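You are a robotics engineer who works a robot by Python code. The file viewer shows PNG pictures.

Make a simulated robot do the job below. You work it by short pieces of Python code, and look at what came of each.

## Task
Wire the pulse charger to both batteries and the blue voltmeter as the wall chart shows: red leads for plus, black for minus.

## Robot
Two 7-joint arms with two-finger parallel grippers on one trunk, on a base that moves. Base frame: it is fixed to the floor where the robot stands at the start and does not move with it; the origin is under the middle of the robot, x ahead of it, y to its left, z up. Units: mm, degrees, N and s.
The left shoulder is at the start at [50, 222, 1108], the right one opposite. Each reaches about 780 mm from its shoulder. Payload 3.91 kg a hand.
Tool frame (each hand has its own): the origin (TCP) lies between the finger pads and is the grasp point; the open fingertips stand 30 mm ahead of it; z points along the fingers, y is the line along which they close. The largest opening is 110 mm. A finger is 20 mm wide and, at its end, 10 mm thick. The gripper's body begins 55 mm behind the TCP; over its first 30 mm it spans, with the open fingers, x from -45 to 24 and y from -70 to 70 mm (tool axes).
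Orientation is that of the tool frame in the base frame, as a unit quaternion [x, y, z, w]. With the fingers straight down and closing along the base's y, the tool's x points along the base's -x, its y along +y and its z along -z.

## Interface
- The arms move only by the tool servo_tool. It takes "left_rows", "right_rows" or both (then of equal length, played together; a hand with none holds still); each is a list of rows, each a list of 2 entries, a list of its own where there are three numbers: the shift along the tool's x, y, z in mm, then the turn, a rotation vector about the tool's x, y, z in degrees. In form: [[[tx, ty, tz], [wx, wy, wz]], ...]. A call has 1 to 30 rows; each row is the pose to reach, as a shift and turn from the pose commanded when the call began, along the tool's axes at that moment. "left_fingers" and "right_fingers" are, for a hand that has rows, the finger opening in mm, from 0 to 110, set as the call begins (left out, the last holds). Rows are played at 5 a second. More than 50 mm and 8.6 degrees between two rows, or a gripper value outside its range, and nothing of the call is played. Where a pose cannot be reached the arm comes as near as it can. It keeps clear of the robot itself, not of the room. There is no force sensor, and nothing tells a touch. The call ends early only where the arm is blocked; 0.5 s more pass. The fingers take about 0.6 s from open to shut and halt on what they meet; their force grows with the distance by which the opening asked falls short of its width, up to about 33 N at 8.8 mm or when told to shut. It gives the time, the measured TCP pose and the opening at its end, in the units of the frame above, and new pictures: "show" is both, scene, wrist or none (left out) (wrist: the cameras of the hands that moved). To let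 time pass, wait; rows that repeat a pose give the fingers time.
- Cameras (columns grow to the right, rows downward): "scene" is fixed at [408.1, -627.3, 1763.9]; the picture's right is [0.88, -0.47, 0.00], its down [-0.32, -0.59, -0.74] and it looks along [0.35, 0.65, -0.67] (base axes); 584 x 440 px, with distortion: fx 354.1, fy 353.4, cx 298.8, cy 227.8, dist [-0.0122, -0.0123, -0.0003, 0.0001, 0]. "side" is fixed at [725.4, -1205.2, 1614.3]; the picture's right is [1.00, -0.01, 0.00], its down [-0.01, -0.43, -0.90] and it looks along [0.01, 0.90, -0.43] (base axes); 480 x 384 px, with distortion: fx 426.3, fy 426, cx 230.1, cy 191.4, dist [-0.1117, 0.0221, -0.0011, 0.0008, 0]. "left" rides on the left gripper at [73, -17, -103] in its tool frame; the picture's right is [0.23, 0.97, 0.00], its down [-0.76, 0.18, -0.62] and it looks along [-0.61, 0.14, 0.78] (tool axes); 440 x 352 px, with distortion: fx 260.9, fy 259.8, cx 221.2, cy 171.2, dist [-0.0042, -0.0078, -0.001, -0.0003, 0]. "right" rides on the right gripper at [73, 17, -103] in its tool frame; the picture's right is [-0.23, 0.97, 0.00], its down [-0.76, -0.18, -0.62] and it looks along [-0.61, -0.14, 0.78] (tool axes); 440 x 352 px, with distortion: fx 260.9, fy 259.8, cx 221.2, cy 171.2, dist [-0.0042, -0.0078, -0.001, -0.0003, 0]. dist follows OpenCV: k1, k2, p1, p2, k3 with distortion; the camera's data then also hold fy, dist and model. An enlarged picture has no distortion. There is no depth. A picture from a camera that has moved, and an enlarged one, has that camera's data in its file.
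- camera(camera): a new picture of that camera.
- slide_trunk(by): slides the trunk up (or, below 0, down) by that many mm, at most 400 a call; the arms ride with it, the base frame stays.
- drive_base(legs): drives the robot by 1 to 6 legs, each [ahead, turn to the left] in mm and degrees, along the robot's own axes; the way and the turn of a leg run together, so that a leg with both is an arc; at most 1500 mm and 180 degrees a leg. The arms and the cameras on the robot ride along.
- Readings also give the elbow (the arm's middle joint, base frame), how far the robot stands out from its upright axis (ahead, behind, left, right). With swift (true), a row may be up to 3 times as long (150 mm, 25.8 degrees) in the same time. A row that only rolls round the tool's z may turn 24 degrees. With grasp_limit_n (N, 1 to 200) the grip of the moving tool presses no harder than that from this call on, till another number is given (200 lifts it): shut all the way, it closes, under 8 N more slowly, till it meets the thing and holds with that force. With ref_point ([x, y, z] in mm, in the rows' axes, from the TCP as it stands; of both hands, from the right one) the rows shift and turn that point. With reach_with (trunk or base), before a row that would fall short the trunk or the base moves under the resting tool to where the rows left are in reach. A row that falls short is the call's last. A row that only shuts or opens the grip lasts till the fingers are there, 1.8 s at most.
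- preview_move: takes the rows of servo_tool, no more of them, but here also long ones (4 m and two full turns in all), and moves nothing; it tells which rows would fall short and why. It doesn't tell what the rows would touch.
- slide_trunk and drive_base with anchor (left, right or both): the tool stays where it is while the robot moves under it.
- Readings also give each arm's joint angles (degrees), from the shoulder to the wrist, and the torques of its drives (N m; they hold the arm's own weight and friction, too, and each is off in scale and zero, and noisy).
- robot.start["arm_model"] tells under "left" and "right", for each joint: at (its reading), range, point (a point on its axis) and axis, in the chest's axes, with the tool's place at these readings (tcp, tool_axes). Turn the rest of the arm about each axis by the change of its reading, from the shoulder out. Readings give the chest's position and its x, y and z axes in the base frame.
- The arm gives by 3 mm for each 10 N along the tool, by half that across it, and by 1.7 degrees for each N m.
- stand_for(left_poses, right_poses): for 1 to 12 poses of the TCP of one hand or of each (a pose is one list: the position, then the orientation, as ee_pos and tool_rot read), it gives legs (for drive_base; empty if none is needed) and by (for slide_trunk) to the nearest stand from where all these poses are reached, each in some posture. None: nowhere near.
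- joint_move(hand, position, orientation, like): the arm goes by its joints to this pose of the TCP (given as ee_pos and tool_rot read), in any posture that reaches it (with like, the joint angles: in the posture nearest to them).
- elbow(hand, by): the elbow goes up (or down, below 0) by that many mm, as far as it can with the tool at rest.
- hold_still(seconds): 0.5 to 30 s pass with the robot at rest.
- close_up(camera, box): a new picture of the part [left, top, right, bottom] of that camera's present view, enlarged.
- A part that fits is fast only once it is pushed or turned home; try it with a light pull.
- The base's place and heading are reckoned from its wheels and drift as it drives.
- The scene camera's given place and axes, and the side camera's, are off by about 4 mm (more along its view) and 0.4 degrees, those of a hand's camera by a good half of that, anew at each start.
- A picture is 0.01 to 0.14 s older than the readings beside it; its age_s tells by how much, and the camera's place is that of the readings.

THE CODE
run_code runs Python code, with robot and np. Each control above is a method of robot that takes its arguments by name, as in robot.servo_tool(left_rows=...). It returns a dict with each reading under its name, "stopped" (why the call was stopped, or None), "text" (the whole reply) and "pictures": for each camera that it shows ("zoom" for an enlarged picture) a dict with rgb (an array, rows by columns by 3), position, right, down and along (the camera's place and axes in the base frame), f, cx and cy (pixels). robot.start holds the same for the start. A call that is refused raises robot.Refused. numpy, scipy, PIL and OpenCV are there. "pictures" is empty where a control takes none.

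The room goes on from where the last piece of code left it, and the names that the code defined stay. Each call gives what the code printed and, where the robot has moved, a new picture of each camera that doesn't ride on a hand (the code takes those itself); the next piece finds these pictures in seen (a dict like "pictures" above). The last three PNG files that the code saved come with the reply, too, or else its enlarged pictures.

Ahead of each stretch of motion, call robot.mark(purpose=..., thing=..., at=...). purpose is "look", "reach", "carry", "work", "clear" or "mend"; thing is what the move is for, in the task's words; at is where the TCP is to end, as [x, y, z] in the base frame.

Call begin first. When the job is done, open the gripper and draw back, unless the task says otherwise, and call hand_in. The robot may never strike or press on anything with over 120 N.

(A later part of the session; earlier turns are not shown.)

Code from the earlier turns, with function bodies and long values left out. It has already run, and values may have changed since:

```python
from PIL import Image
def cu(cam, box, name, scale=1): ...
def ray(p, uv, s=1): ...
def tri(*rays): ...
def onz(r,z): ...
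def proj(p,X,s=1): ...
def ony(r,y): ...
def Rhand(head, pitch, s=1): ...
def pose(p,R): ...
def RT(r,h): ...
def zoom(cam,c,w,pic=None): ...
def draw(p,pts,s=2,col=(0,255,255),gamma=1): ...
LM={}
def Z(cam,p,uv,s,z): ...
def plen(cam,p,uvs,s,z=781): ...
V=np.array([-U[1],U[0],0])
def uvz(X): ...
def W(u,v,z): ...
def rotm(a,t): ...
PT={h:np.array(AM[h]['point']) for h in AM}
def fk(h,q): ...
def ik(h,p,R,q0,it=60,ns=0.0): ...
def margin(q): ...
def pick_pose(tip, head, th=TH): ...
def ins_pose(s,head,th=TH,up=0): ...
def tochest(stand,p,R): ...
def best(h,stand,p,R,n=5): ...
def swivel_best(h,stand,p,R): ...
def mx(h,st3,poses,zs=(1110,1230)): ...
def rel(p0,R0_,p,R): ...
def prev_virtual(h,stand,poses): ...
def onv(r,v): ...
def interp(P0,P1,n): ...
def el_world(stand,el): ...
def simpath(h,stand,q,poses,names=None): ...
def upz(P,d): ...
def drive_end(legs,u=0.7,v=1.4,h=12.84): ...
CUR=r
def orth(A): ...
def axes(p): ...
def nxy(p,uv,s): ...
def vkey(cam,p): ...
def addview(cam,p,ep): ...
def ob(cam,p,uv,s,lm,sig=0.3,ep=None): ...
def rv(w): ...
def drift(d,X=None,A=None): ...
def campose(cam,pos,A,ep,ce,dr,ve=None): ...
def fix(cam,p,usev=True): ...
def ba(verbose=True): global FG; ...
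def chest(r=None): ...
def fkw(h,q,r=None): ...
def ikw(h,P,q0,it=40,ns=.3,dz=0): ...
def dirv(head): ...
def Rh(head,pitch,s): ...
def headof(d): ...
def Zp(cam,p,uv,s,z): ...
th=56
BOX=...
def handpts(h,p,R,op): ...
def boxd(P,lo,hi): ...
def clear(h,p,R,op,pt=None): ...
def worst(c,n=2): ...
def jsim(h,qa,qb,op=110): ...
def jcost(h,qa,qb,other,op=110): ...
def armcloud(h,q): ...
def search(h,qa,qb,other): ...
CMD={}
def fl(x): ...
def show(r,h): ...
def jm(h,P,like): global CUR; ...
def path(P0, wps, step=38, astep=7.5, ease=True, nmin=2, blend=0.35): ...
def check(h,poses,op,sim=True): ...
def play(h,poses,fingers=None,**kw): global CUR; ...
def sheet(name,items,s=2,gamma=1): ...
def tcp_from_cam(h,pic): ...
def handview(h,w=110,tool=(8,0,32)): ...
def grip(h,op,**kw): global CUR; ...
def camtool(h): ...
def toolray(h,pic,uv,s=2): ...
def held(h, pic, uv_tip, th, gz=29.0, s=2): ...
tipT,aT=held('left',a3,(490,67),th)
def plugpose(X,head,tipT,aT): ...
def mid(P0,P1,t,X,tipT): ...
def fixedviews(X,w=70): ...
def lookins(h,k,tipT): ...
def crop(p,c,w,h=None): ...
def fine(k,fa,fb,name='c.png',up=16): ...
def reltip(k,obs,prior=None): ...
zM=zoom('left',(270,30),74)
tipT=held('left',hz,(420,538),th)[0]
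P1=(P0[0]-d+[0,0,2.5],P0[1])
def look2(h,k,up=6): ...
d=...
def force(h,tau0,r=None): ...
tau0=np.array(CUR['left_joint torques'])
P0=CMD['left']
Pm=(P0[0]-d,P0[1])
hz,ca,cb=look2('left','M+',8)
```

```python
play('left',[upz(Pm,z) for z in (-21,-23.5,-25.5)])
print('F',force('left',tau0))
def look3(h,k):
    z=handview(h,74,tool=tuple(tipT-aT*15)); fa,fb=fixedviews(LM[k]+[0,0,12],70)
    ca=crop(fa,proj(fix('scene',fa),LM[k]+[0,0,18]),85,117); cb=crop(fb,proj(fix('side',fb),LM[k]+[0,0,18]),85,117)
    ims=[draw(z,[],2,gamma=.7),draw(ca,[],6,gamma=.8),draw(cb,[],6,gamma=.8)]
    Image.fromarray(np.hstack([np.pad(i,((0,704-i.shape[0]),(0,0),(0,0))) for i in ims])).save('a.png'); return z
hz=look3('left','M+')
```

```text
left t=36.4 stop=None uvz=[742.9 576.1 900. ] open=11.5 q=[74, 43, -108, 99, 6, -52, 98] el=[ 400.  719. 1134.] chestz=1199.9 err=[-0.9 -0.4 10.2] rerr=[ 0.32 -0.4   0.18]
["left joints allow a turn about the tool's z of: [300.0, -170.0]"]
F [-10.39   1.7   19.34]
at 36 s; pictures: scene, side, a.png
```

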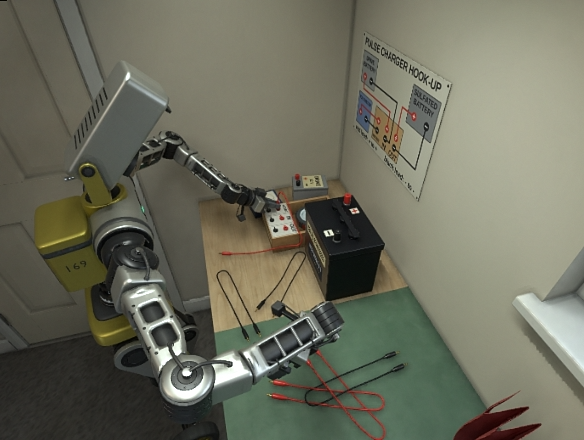

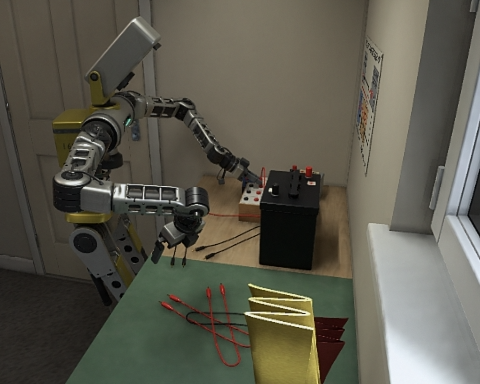

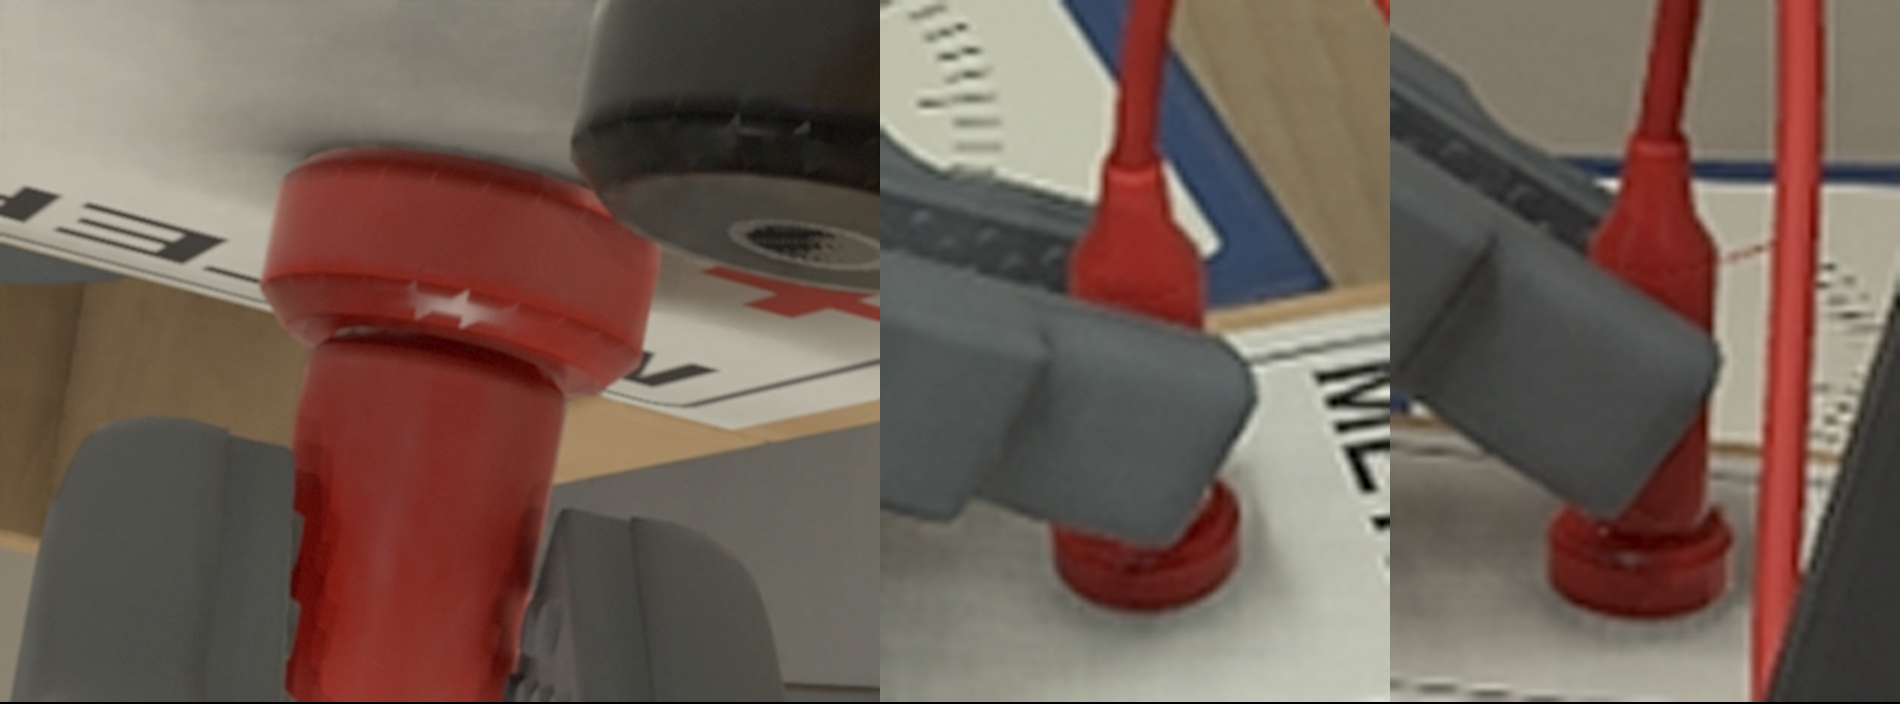

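```python
hzA=hz
play('left',[(Pm[0]+[0,0,z]-dirv(12)*b,Pm[1]) for z,b in ((-27,.8),(-28.5,1.5))])
print('F',force('left',tau0))
hz=look3('left','M+')
```

```text
left t=37.0 stop=None uvz=[742.8 576.1 899.8] open=11.5 q=[74, 43, -108, 99, 6, -52, 98] el=[ 401.  717. 1129.] chestz=1199.9 err=[ 0.4 -0.1 13. ] rerr=[ 0.33 -0.93  0.13]
["left joints allow a turn about the tool's z of: [300.0, -170.0]"]
F [-9.46  1.37 24.17]
at 37 s; pictures: scene, side, a.png
```

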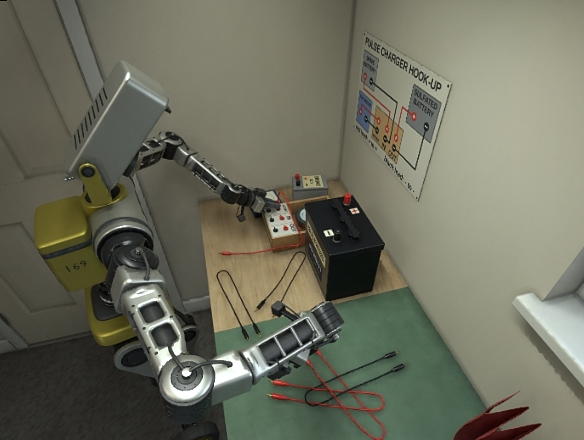

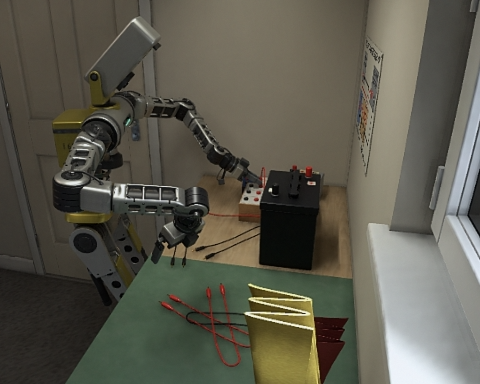

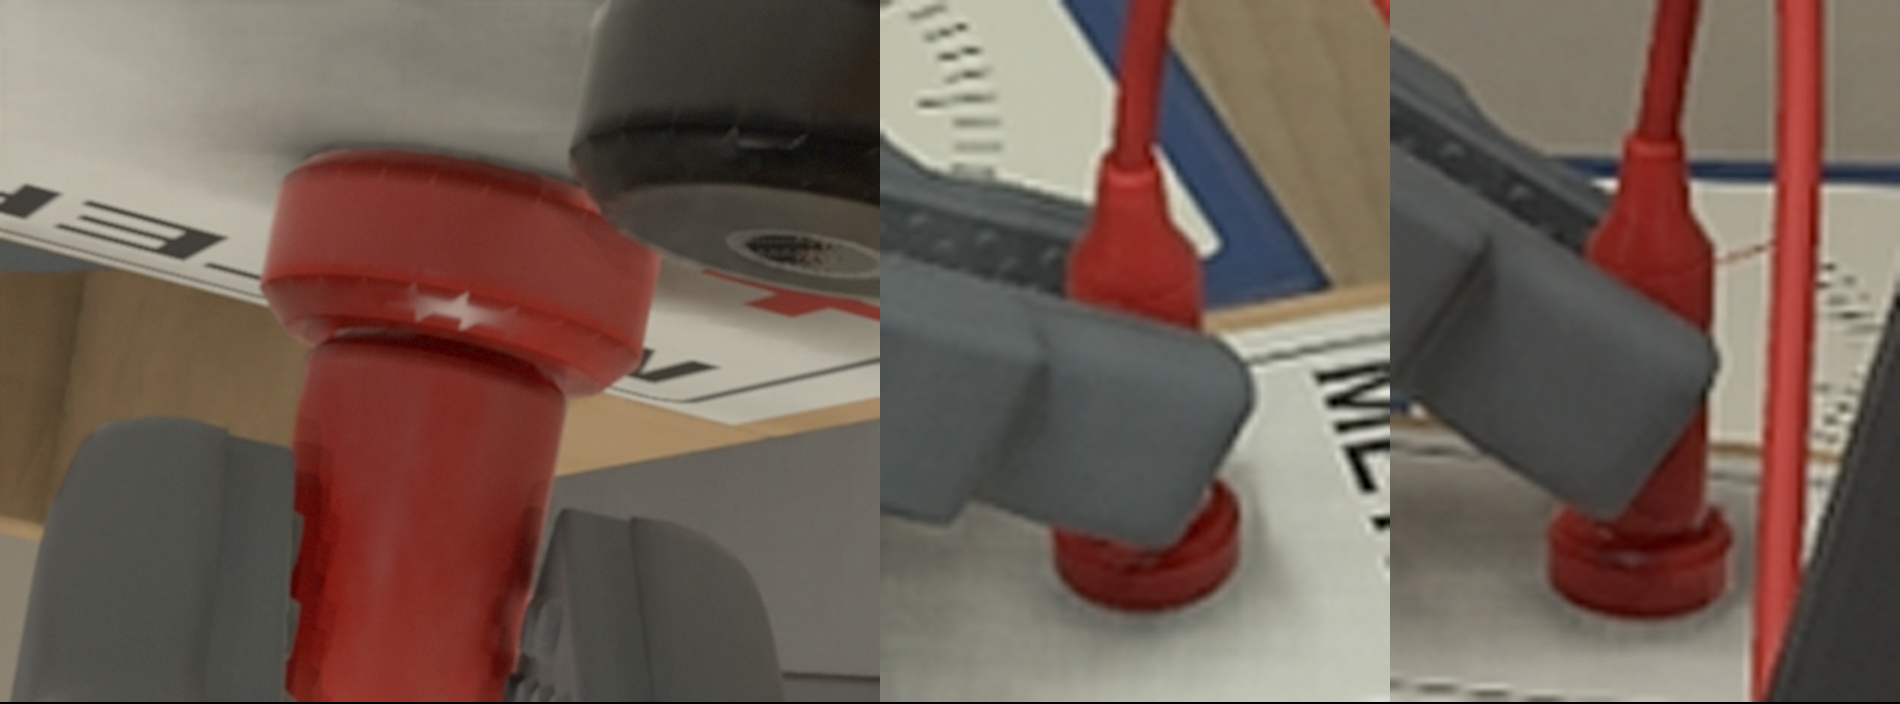

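```python
play('left',[(Pm[0]+[0,0,z]-dirv(12)*b,Pm[1]) for z,b in ((-22,1),(-16,.3),(-13,0))])
print('F',force('left',tau0))
hz=look3('left','M+')
o1=zoom('scene',(255,250),130); o2=zoom('side',(215,215),130)
sheet('b.png',[('scene',o1,[]),('side',o2,[])],s=1.7)
```

```text
left t=38.0 stop=None uvz=[743.8 576.1 899.8] open=11.5 q=[75, 44, -107, 99, 8, -52, 96] el=[ 399.  721. 1131.] chestz=1201.2 err=[-0.1 -0.4 -2.5] rerr=[-0.08  0.45  0.07]
["left joints allow a turn about the tool's z of: [300.0, -170.0]"]
F [ 1.52  0.19 -9.06]
at 38 s; pictures: scene, side, a.png, b.png
```

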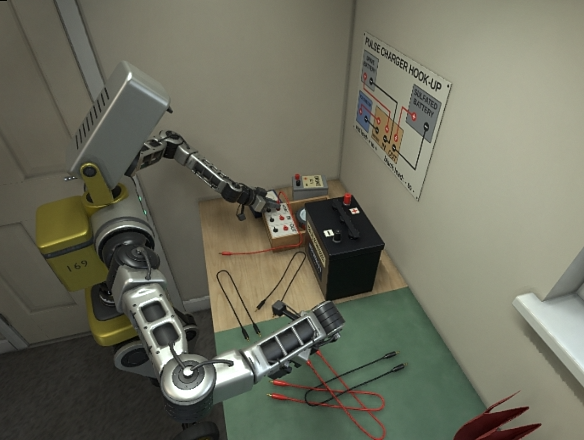

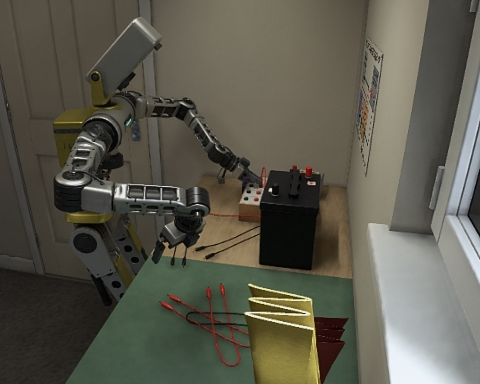

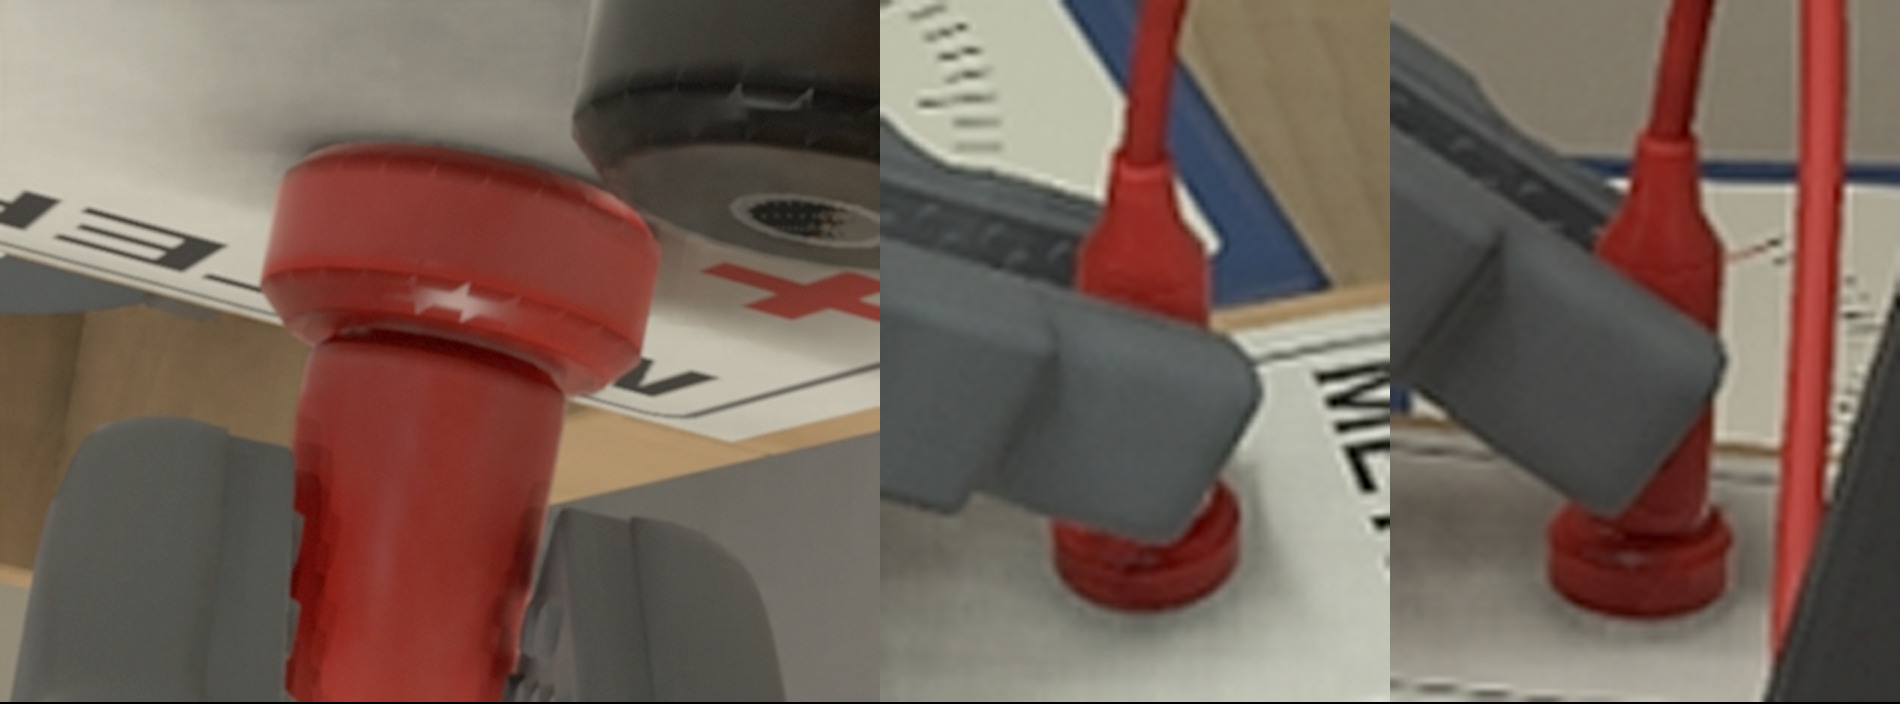

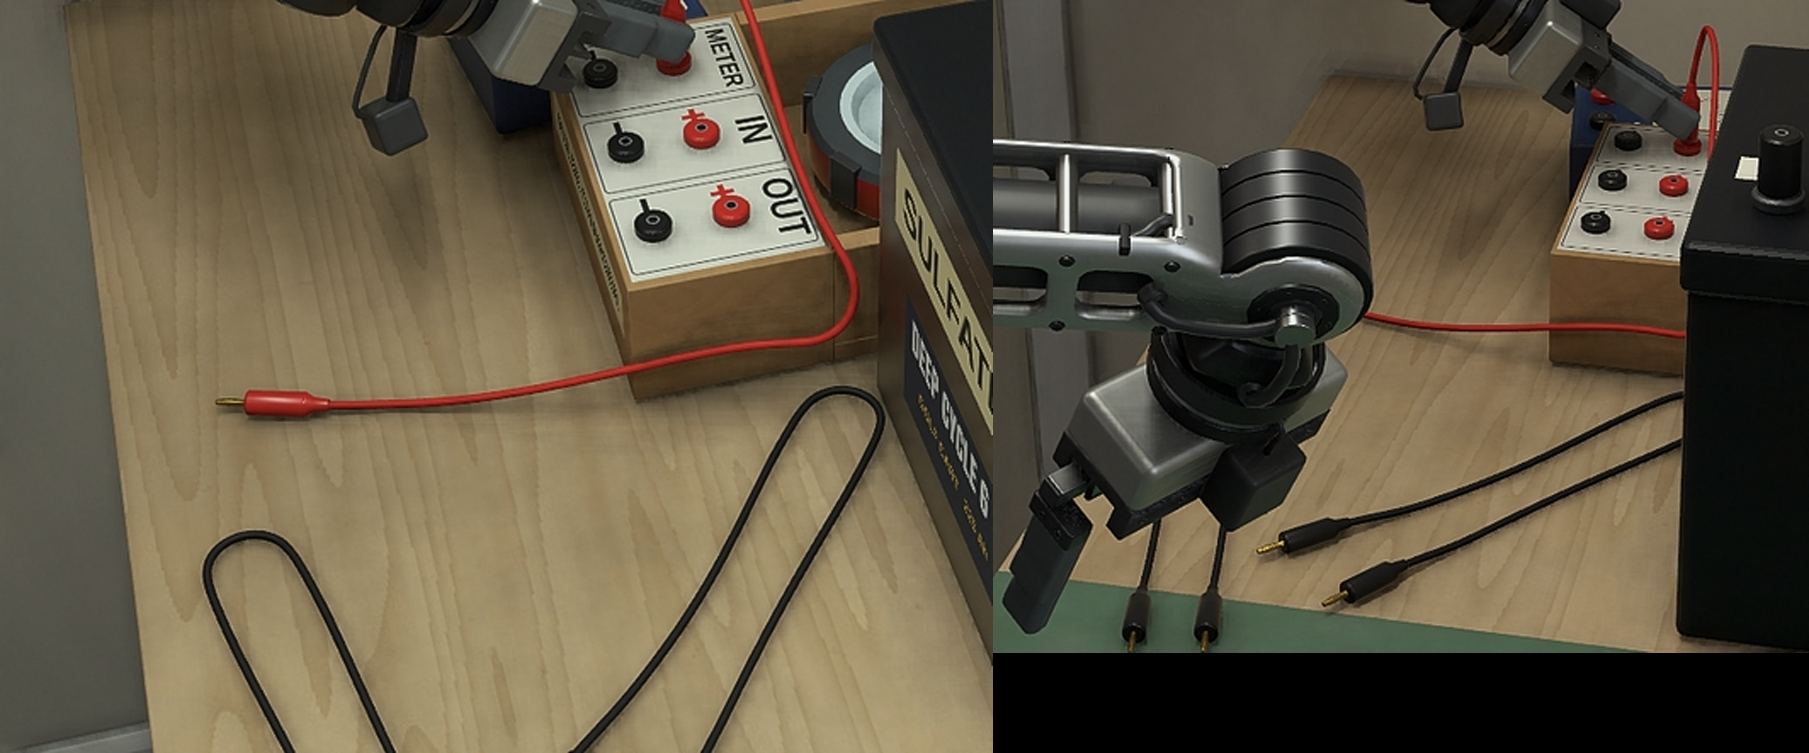

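```python
so=ba(False)
ZP=786.1
pz=zoom('scene',(226,254),97)
sheet('a.png',[('scene',crop(pz,proj(fix('scene',pz),Zp('scene',o1,(270,403),1.7,ZP)),160,110),[])],s=6)
tip=Zp('scene',o1,(217,402),1.7,ZP); tail=Zp('scene',o1,(330,405),1.7,ZP); hd=headof(tip-tail); print(uvz(tip),hd,np.linalg.norm(tip-tail))
def gpose(tip,hd,th,off=0):
    R=Rh(hd,th,1); return tip-dirv(hd)*30.5-R[:,2]*29-off,R
def prepose(Pg): return (Pg[0]-Pg[1][:,2]*25+[0,0,30],Pg[1])
for th_ in (56,60,64):
    Pg=gpose(tip,hd,th_); q,e,pt=ikw('left',Pg,[85,0,-125,70,100,-90,-70]); print(th_,q.round(),e,margin(q),uvz(pt[3]).round(),worst(clear('left',*Pg,34,pt),3))
th=58; Pg=gpose(tip,hd,th); Ppre=prepose(Pg)
P0=(Pm[0]+[0,0,-15],Pm[1])
Pout=(P0[0]-P0[1][:,2]*45+[0,0,15],P0[1])
ps=path(P0,[Pout,mid(Pout,Ppre,.5,W(600,500,950),np.array([0,0,30.])),upz(Ppre,30),Ppre]); check('left',ps,34)
```

```text
[502.01 472.4  786.1 ] 162.66782236615353 57.03428961231715
56 [  71.   18. -109.   79.   95.  -92.   31.] 3.4492920393254564e-13 23.39015474209498 [ 480.  619. 1103.] [('table', 0), ('chg', 51), ('bat', 125)]
60 [  71.   21. -108.   83.   92.  -89.   34.] 3.0072896668553166e-13 25.804261692855064 [ 473.  632. 1104.] [('table', 1), ('chg', 58), ('wall', 136)]
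64 [  71.   24. -107.   88.   88.  -87.   36.] 4.179833204214211e-13 28.100021772740348 [ 465.  644. 1105.] [('table', 1), ('chg', 67), ('wall', 124)]
n 16 clear [('chg', 19), ('wall', 25), ('table', 52), ('volt', 62)] margin 20 e 0.0 q [79.0, 20.0, -109.0, 84.0, 100.0, -93.0, 34.0] | every row is in reach
at 38 s; pictures: scene, side, a.png
```

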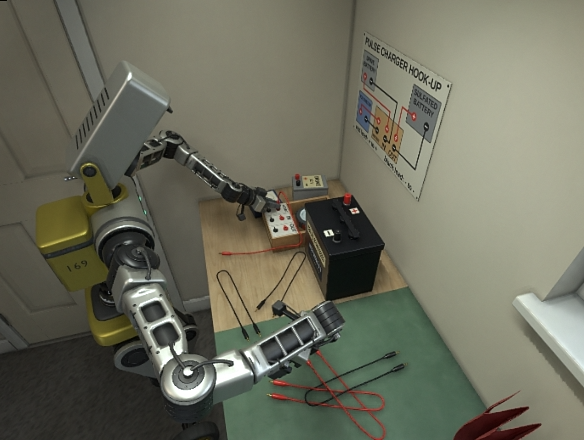

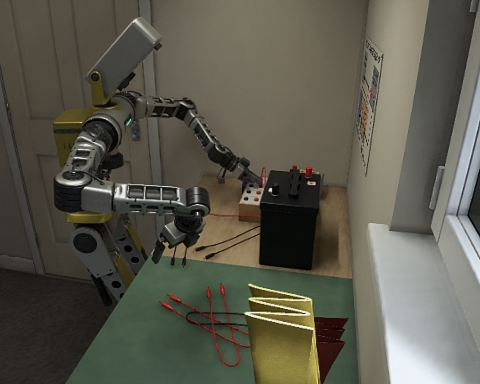

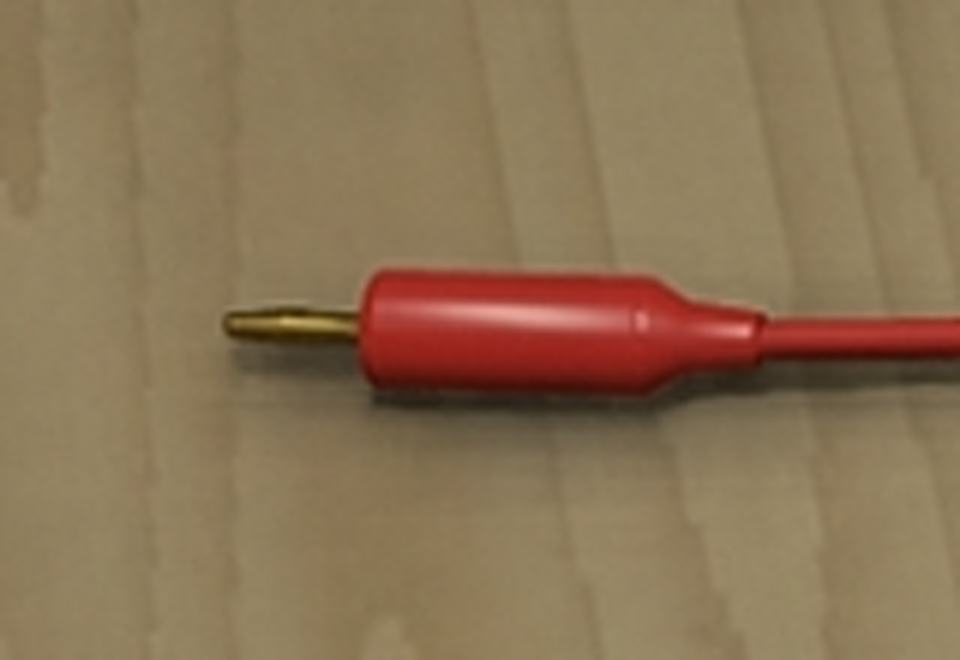

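```python
th=56; Pg=gpose(tip,hd,th); Ppre=prepose(Pg)
robot.mark(purpose='clear',thing='red plug in METER plus',at=fl(Pout[0]))
play('left',[P0,P0],34)
robot.mark(purpose='reach',thing='other plug of the red lead',at=fl(Pg[0]))
ps=path(P0,[Pout,mid(Pout,Ppre,.5,W(600,500,950),np.array([0,0,30.])),upz(Ppre,30),Ppre]); ok=check('left',ps,34)
if ok: play('left',ps)
def lookpick(h,tip,hd,w=130):
    La=robot.camera(camera=h)['pictures'][h]; z=zoom(h,proj(fix(h,La),tip-dirv(hd)*29),w)
    sheet('a.png',[(h,z,[tip,tip-dirv(hd)*57.5]),(h,La,[])],gamma=.7); return z
a1=lookpick('left',tip,hd)
def overview(name='b.png',c1=(275,235),w1=150,c2=(250,200),w2=130):
    o1=zoom('scene',c1,w1); o2=zoom('side',c2,w2); sheet(name,[('scene',o1,[]),('side',o2,[])],s=1.7); return o1,o2
o1,o2=overview()
```

```text
left t=38.7 stop=None uvz=[744.4 577.1 901.3] open=34.6 q=[75, 44, -107, 99, 8, -52, 97] el=[ 400.  721. 1132.] chestz=1200.9 err=[0.5 0.6 1. ] rerr=[-0.02 -0.06 -0.08]
["left joints allow a turn about the tool's z of: [300.0, -170.0]"]
n 16 clear [('chg', 20), ('wall', 26), ('table', 51), ('volt', 63)] margin 19 e 0.0 q [79.0, 18.0, -109.0, 82.0, 101.0, -94.0, 33.0] | every row is in reach
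left t=42.3 stop=None uvz=[562.4 454.6 860.9] open=34.6 q=[80, 17, -112, 81, 103, -93, 32] el=[ 491.  620. 1146.] chestz=1201.5 err=[2.5 0.2 0. ] rerr=[0.03 0.2  0.1 ]
["left joints allow a turn about the tool's z of: [200.0, -150.0]"]
at 42 s; pictures: scene, side, a.png, b.png
```

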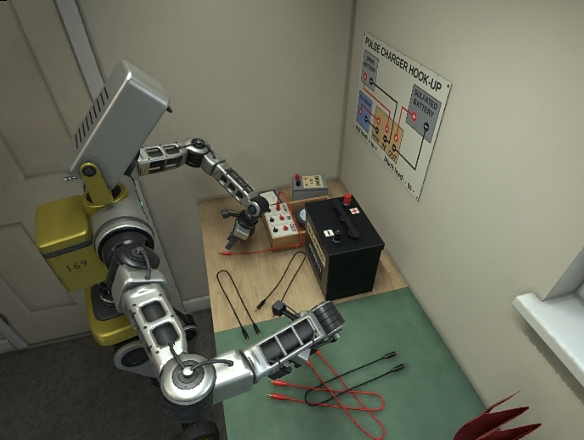

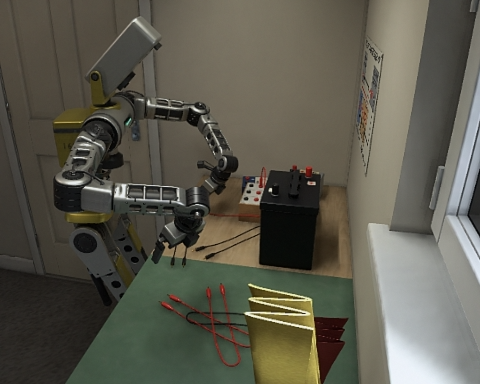

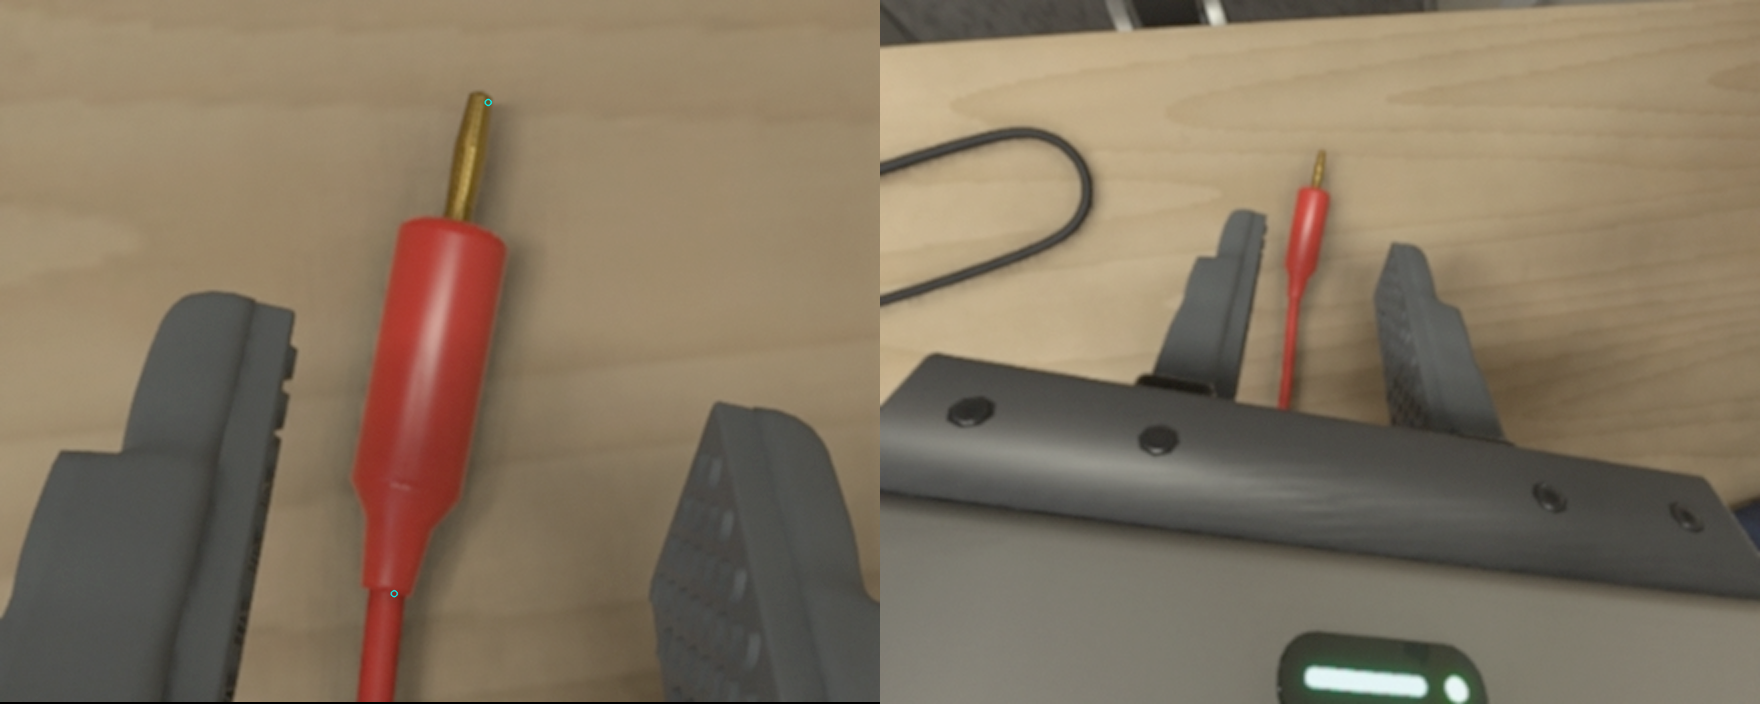

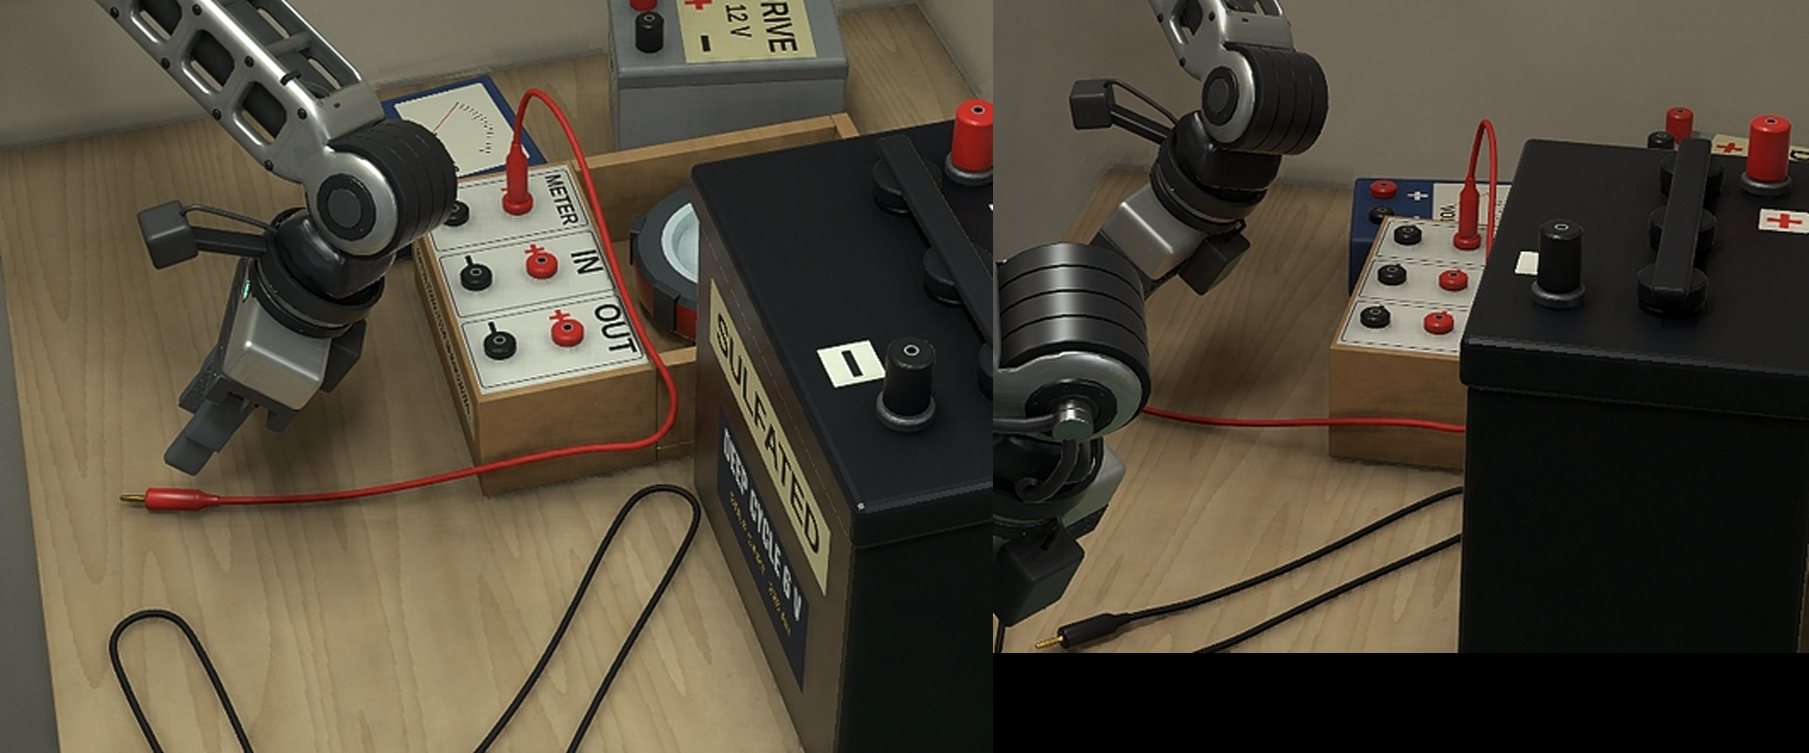

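```python
def handz(h,pic,uv,z,s=2):
    o,d=toolray(h,pic,uv,s); p_,R_=CMD[h]; return onz((p_+R_@o,R_@d),z)
def dopick(h,pic,uvtip,uvtail,th,z=None,dz=0,op=34):
    global tip,hd,Pg
    z=z or ZP
    tip=handz(h,pic,uvtip,z); tail=handz(h,pic,uvtail,z); hd=headof(tip-tail)
    print('tip',uvz(tip),'hd',round(hd,1),'len',round(np.linalg.norm(tip-tail),1))
    Pg=gpose(tip,hd,th); Pg=upz(Pg,-.5+dz)
    ps=path(CMD[h],[upz(Pg,14),Pg],step=18)
    if check(h,ps,op) and play(h,ps):
        grip(h,0); z=handview(h,120); sheet('a.png',[(h,z,[])],gamma=.7); return z
a3=dopick('left',a1,(480,94),(387,591),th)
```

```text
tip [500.87 470.24 786.1 ] hd 162.7 len 57.1
n 5 clear [('table', 0), ('chg', 52), ('bat', 114), ('volt', 141)] margin 22 e 0.0 q [73.0, 17.0, -111.0, 79.0, 97.0, -90.0, 32.0] | every row is in reach
left t=43.6 stop=None uvz=[546.6 457.1 810.1] open=34.6 q=[74, 17, -114, 78, 99, -89, 31] el=[ 486.  614. 1113.] chestz=1201.6 err=[1.1 0.8 0.5] rerr=[0.06 0.2  0.2 ]
["left joints allow a turn about the tool's z of: [200.0, -140.0]"]
left t=44.2 stop=None uvz=[545.1 457.2 809.8] open=11.5 q=[74, 17, -114, 78, 99, -89, 31] el=[ 486.  614. 1113.] chestz=1201.5 err=[-0.3  0.9  0.2] rerr=[0.09 0.16 0.33]
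["left joints allow a turn about the tool's z of: [200.0, -140.0]"]
at 44 s; pictures: scene, side, a.png
```

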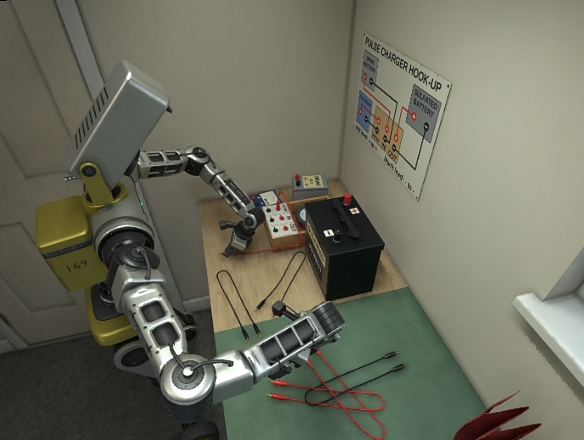

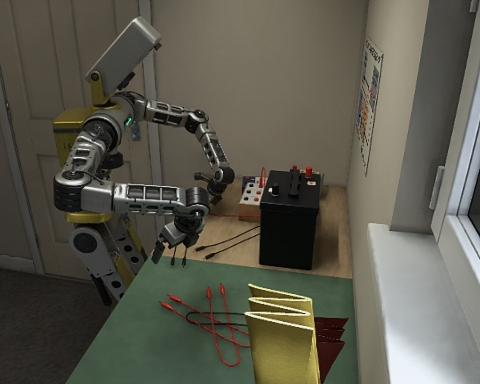

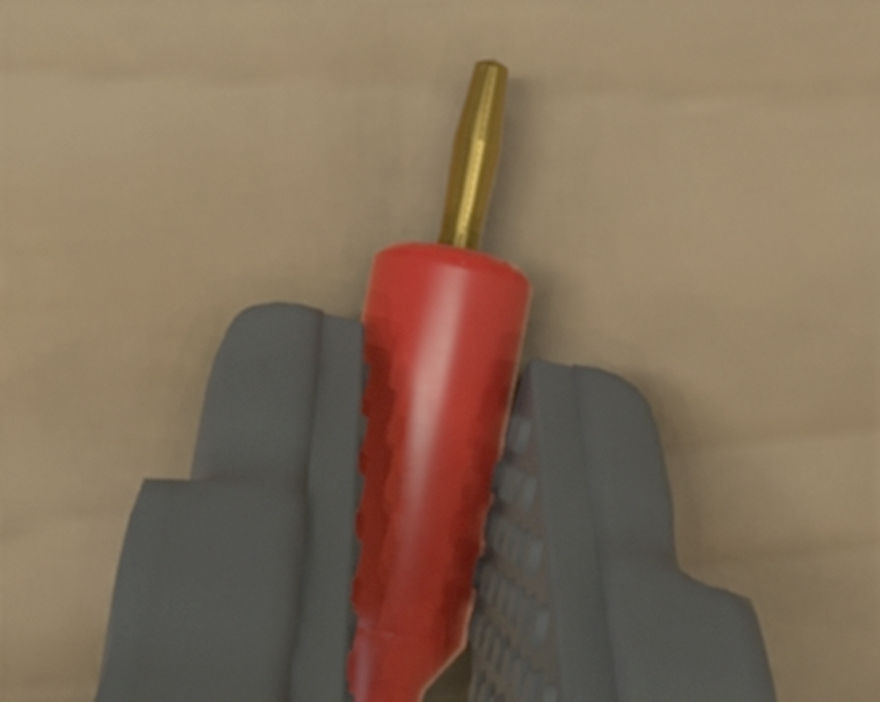

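```python
tipT,aT=held('left',a3,(491,64),th); print(tipT)
Ph=plugpose(LM['V+']+[0,0,12],22,tipT,aT)
Ptop=plugpose(W(745,705,1060),18,tipT,aT)
P0=CMD['left']
ps=path(P0,[upz(P0,60),mid(P0,Ptop,.45,W(620,530,1040),tipT),Ptop]); check('left',ps,12)
ps2=path(Ptop,[upz(Ph,60),Ph]); check('left',ps+ps2,12)
print(worst(clear('left',*upz(Ph,-27),12),4))
```

```text
[25.65 -0.22 46.3 ]
n 17 clear [('wall', -2), ('table', 20), ('chg', 57), ('bat', 126)] margin 22 e 0.0 q [97.0, 65.0, -96.0, 108.0, 45.0, -55.0, 63.0] | every row is in reach
n 25 clear [('wall', -7), ('table', 20), ('volt', 35), ('chg', 57)] margin 22 e 0.0 q [63.0, 66.0, -96.0, 106.0, 3.0, -47.0, 95.0] | every row is in reach
[('volt', 8), ('wall', 65), ('table', 67), ('chg', 67)]
at 44 s; pictures: scene, side
```

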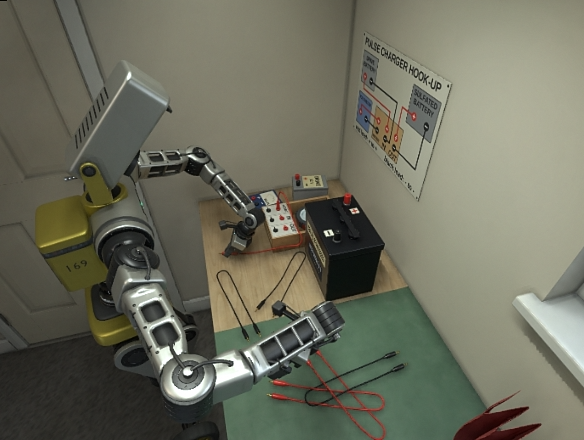

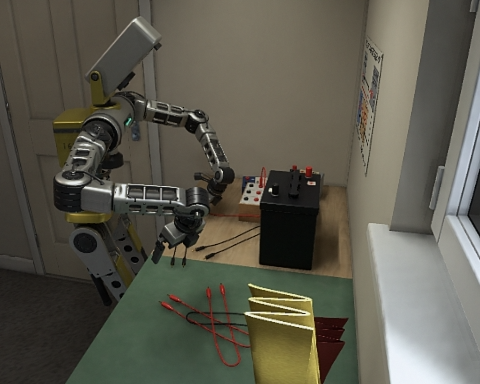

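```python
def elbow_vmax(h,P):
    c,A=chest(); sh=c+A@PT[h][1]; w=P[0]-P[1][:,2]*190
    l1=np.linalg.norm(PT[h][3]-PT[h][1]); l2=np.linalg.norm(PT[h][5]-PT[h][3]); d=np.linalg.norm(w-sh); n=(w-sh)/d
    a=(l1*l1-l2*l2+d*d)/(2*d); r=np.sqrt(max(l1*l1-a*a,0)); return (sh+n*a)@V+r*np.sqrt(1-(n@V)**2)
for hdg in (35,45,55):
    Ph=plugpose(LM['V+']+[0,0,12],hdg,tipT,aT)
    Ptop=plugpose(W(750,680,1050),hdg,tipT,aT)
    ps=path(P0,[upz(P0,60),mid(P0,Ptop,.45,W(620,520,1030),tipT),Ptop,upz(Ph,60),Ph]); check('left',ps,12)
    print(hdg,max(elbow_vmax('left',P) for P in ps),worst(clear('left',*upz(Ph,-27),12),4))
zc=zoom('scene',(215,195),97); sheet('a.png',[('scene',zc,[W(452,835,779),W(600,835,779),W(700,835,779)])])
```

```text
n 22 clear [('wall', 1), ('table', 20), ('volt', 35), ('chg', 57)] margin 22 e 0.0 q [69.0, 60.0, -103.0, 106.0, 6.0, -63.0, 105.0] | every row is in reach
35 766.2493260191087 [('volt', 8), ('chg', 45), ('table', 67), ('wall', 83)]
n 23 clear [('wall', 13), ('table', 20), ('volt', 35), ('chg', 45)] margin 22 e 0.0 q [72.0, 54.0, -105.0, 104.0, 11.0, -74.0, 111.0] | every row is in reach
45 755.5810887258788 [('volt', 8), ('chg', 27), ('table', 67), ('wall', 93)]
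n 23 clear [('table', 20), ('wall', 29), ('volt', 35), ('chg', 37)] margin 21 e 0.0 q [75.0, 48.0, -108.0, 100.0, 18.0, -82.0, 117.0] | every row is in reach
55 741.6588336117402 [('volt', 8), ('chg', 12), ('table', 67), ('wall', 95)]
at 44 s; pictures: scene, side, a.png
```

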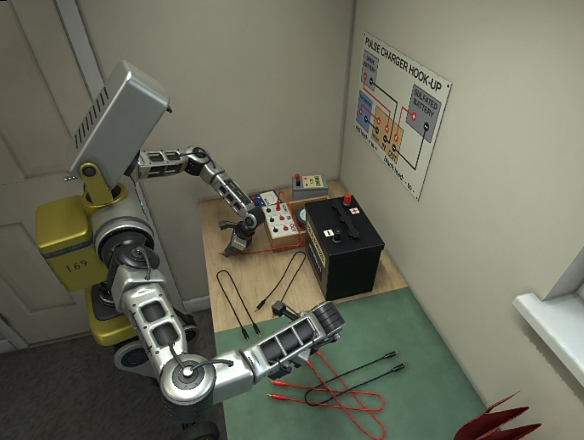

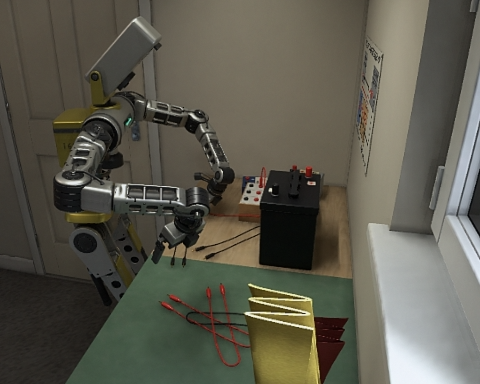

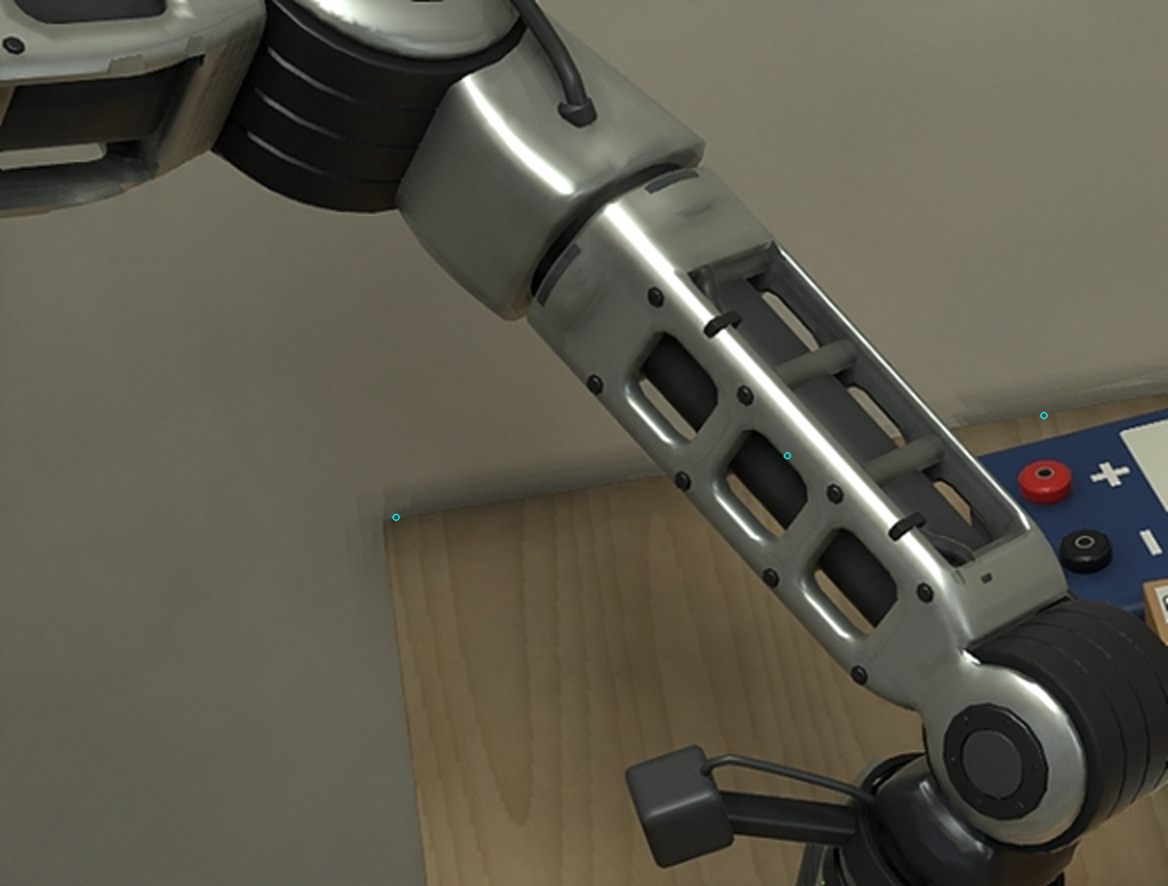

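```python
BOX['wall']=([-900,835,0],[1300,2000,3000])
hdg=48
Ph=plugpose(LM['V+']+[0,0,12],hdg,tipT,aT)
Ptop=plugpose(W(755,675,1050),hdg,tipT,aT)
Pab=plugpose(W(715,705,950),hdg,tipT,aT)
ps=path(P0,[upz(P0,60),mid(P0,Ptop,.45,W(620,520,1030),tipT),Ptop,Pab])
robot.mark(purpose='carry',thing='red lead to voltmeter plus',at=fl(Ph[0]))
if check('left',ps,12): play('left',ps)
o1,o2=overview(c1=(275,205),c2=(250,170))
```

```text
n 20 clear [('table', 20), ('wall', 32), ('chg', 57), ('bat', 126)] margin 21 e 0.0 q [90.0, 51.0, -109.0, 107.0, 27.0, -81.0, 106.0] | every row is in reach
left t=48.7 stop=None uvz=[698.  687.2 995.5] open=11.5 q=[100, 48, -122, 107, 32, -77, 112] el=[ 390.  736. 1226.] chestz=1195.8 err=[-0.7 -0.1 -1.7] rerr=[-0.01  0.14 -0.33]
["left joints allow a turn about the tool's z of: [300.0, -150.0]"]
at 49 s; pictures: scene, side, b.png
```

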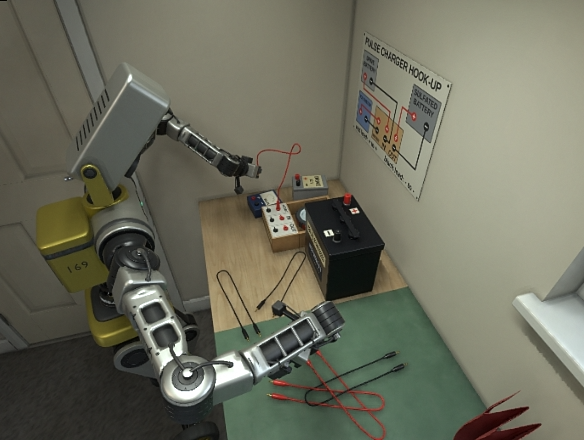

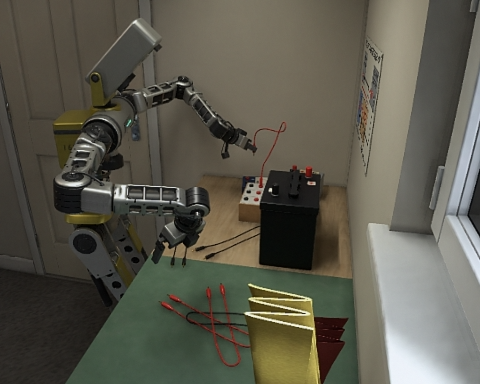

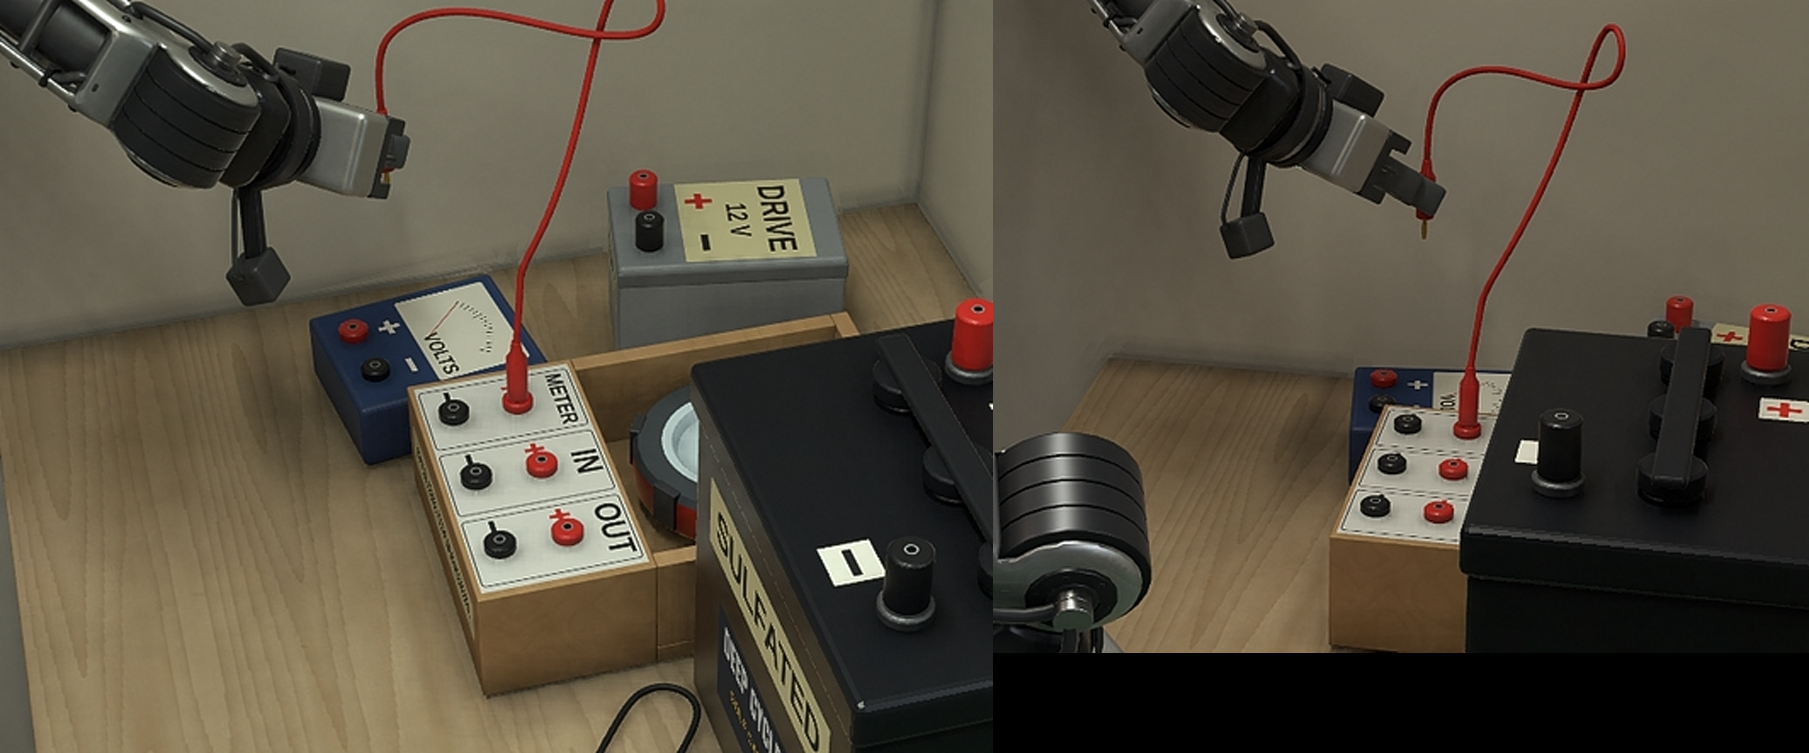

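```python
ps=path(CMD['left'],[upz(Ph,35),Ph],step=30)
if check('left',ps,12): play('left',ps)
hz,ca,cb=look2('left','V+',10)
o1,o2=overview(c1=(275,190),c2=(250,165))
```

```text
n 6 clear [('wall', 27), ('volt', 35), ('chg', 42), ('table', 94)] margin 28 e 0.0 q [74.0, 52.0, -107.0, 103.0, 14.0, -77.0, 113.0] | every row is in reach
left t=50.5 stop=None uvz=[668.9 700.8 898.2] open=11.5 q=[85, 49, -123, 103, 18, -74, 121] el=[ 386.  738. 1170.] chestz=1200.1 err=[ 0.   0.3 -0.1] rerr=[ 0.15  0.17 -0.1 ]
["left joints allow a turn about the tool's z of: [310.0, -140.0]"]
torques [14.97, 0.25, 4.3, 1.02, -0.87, -0.33, 0.02]
at 51 s; pictures: scene, side, a.png, b.png
```

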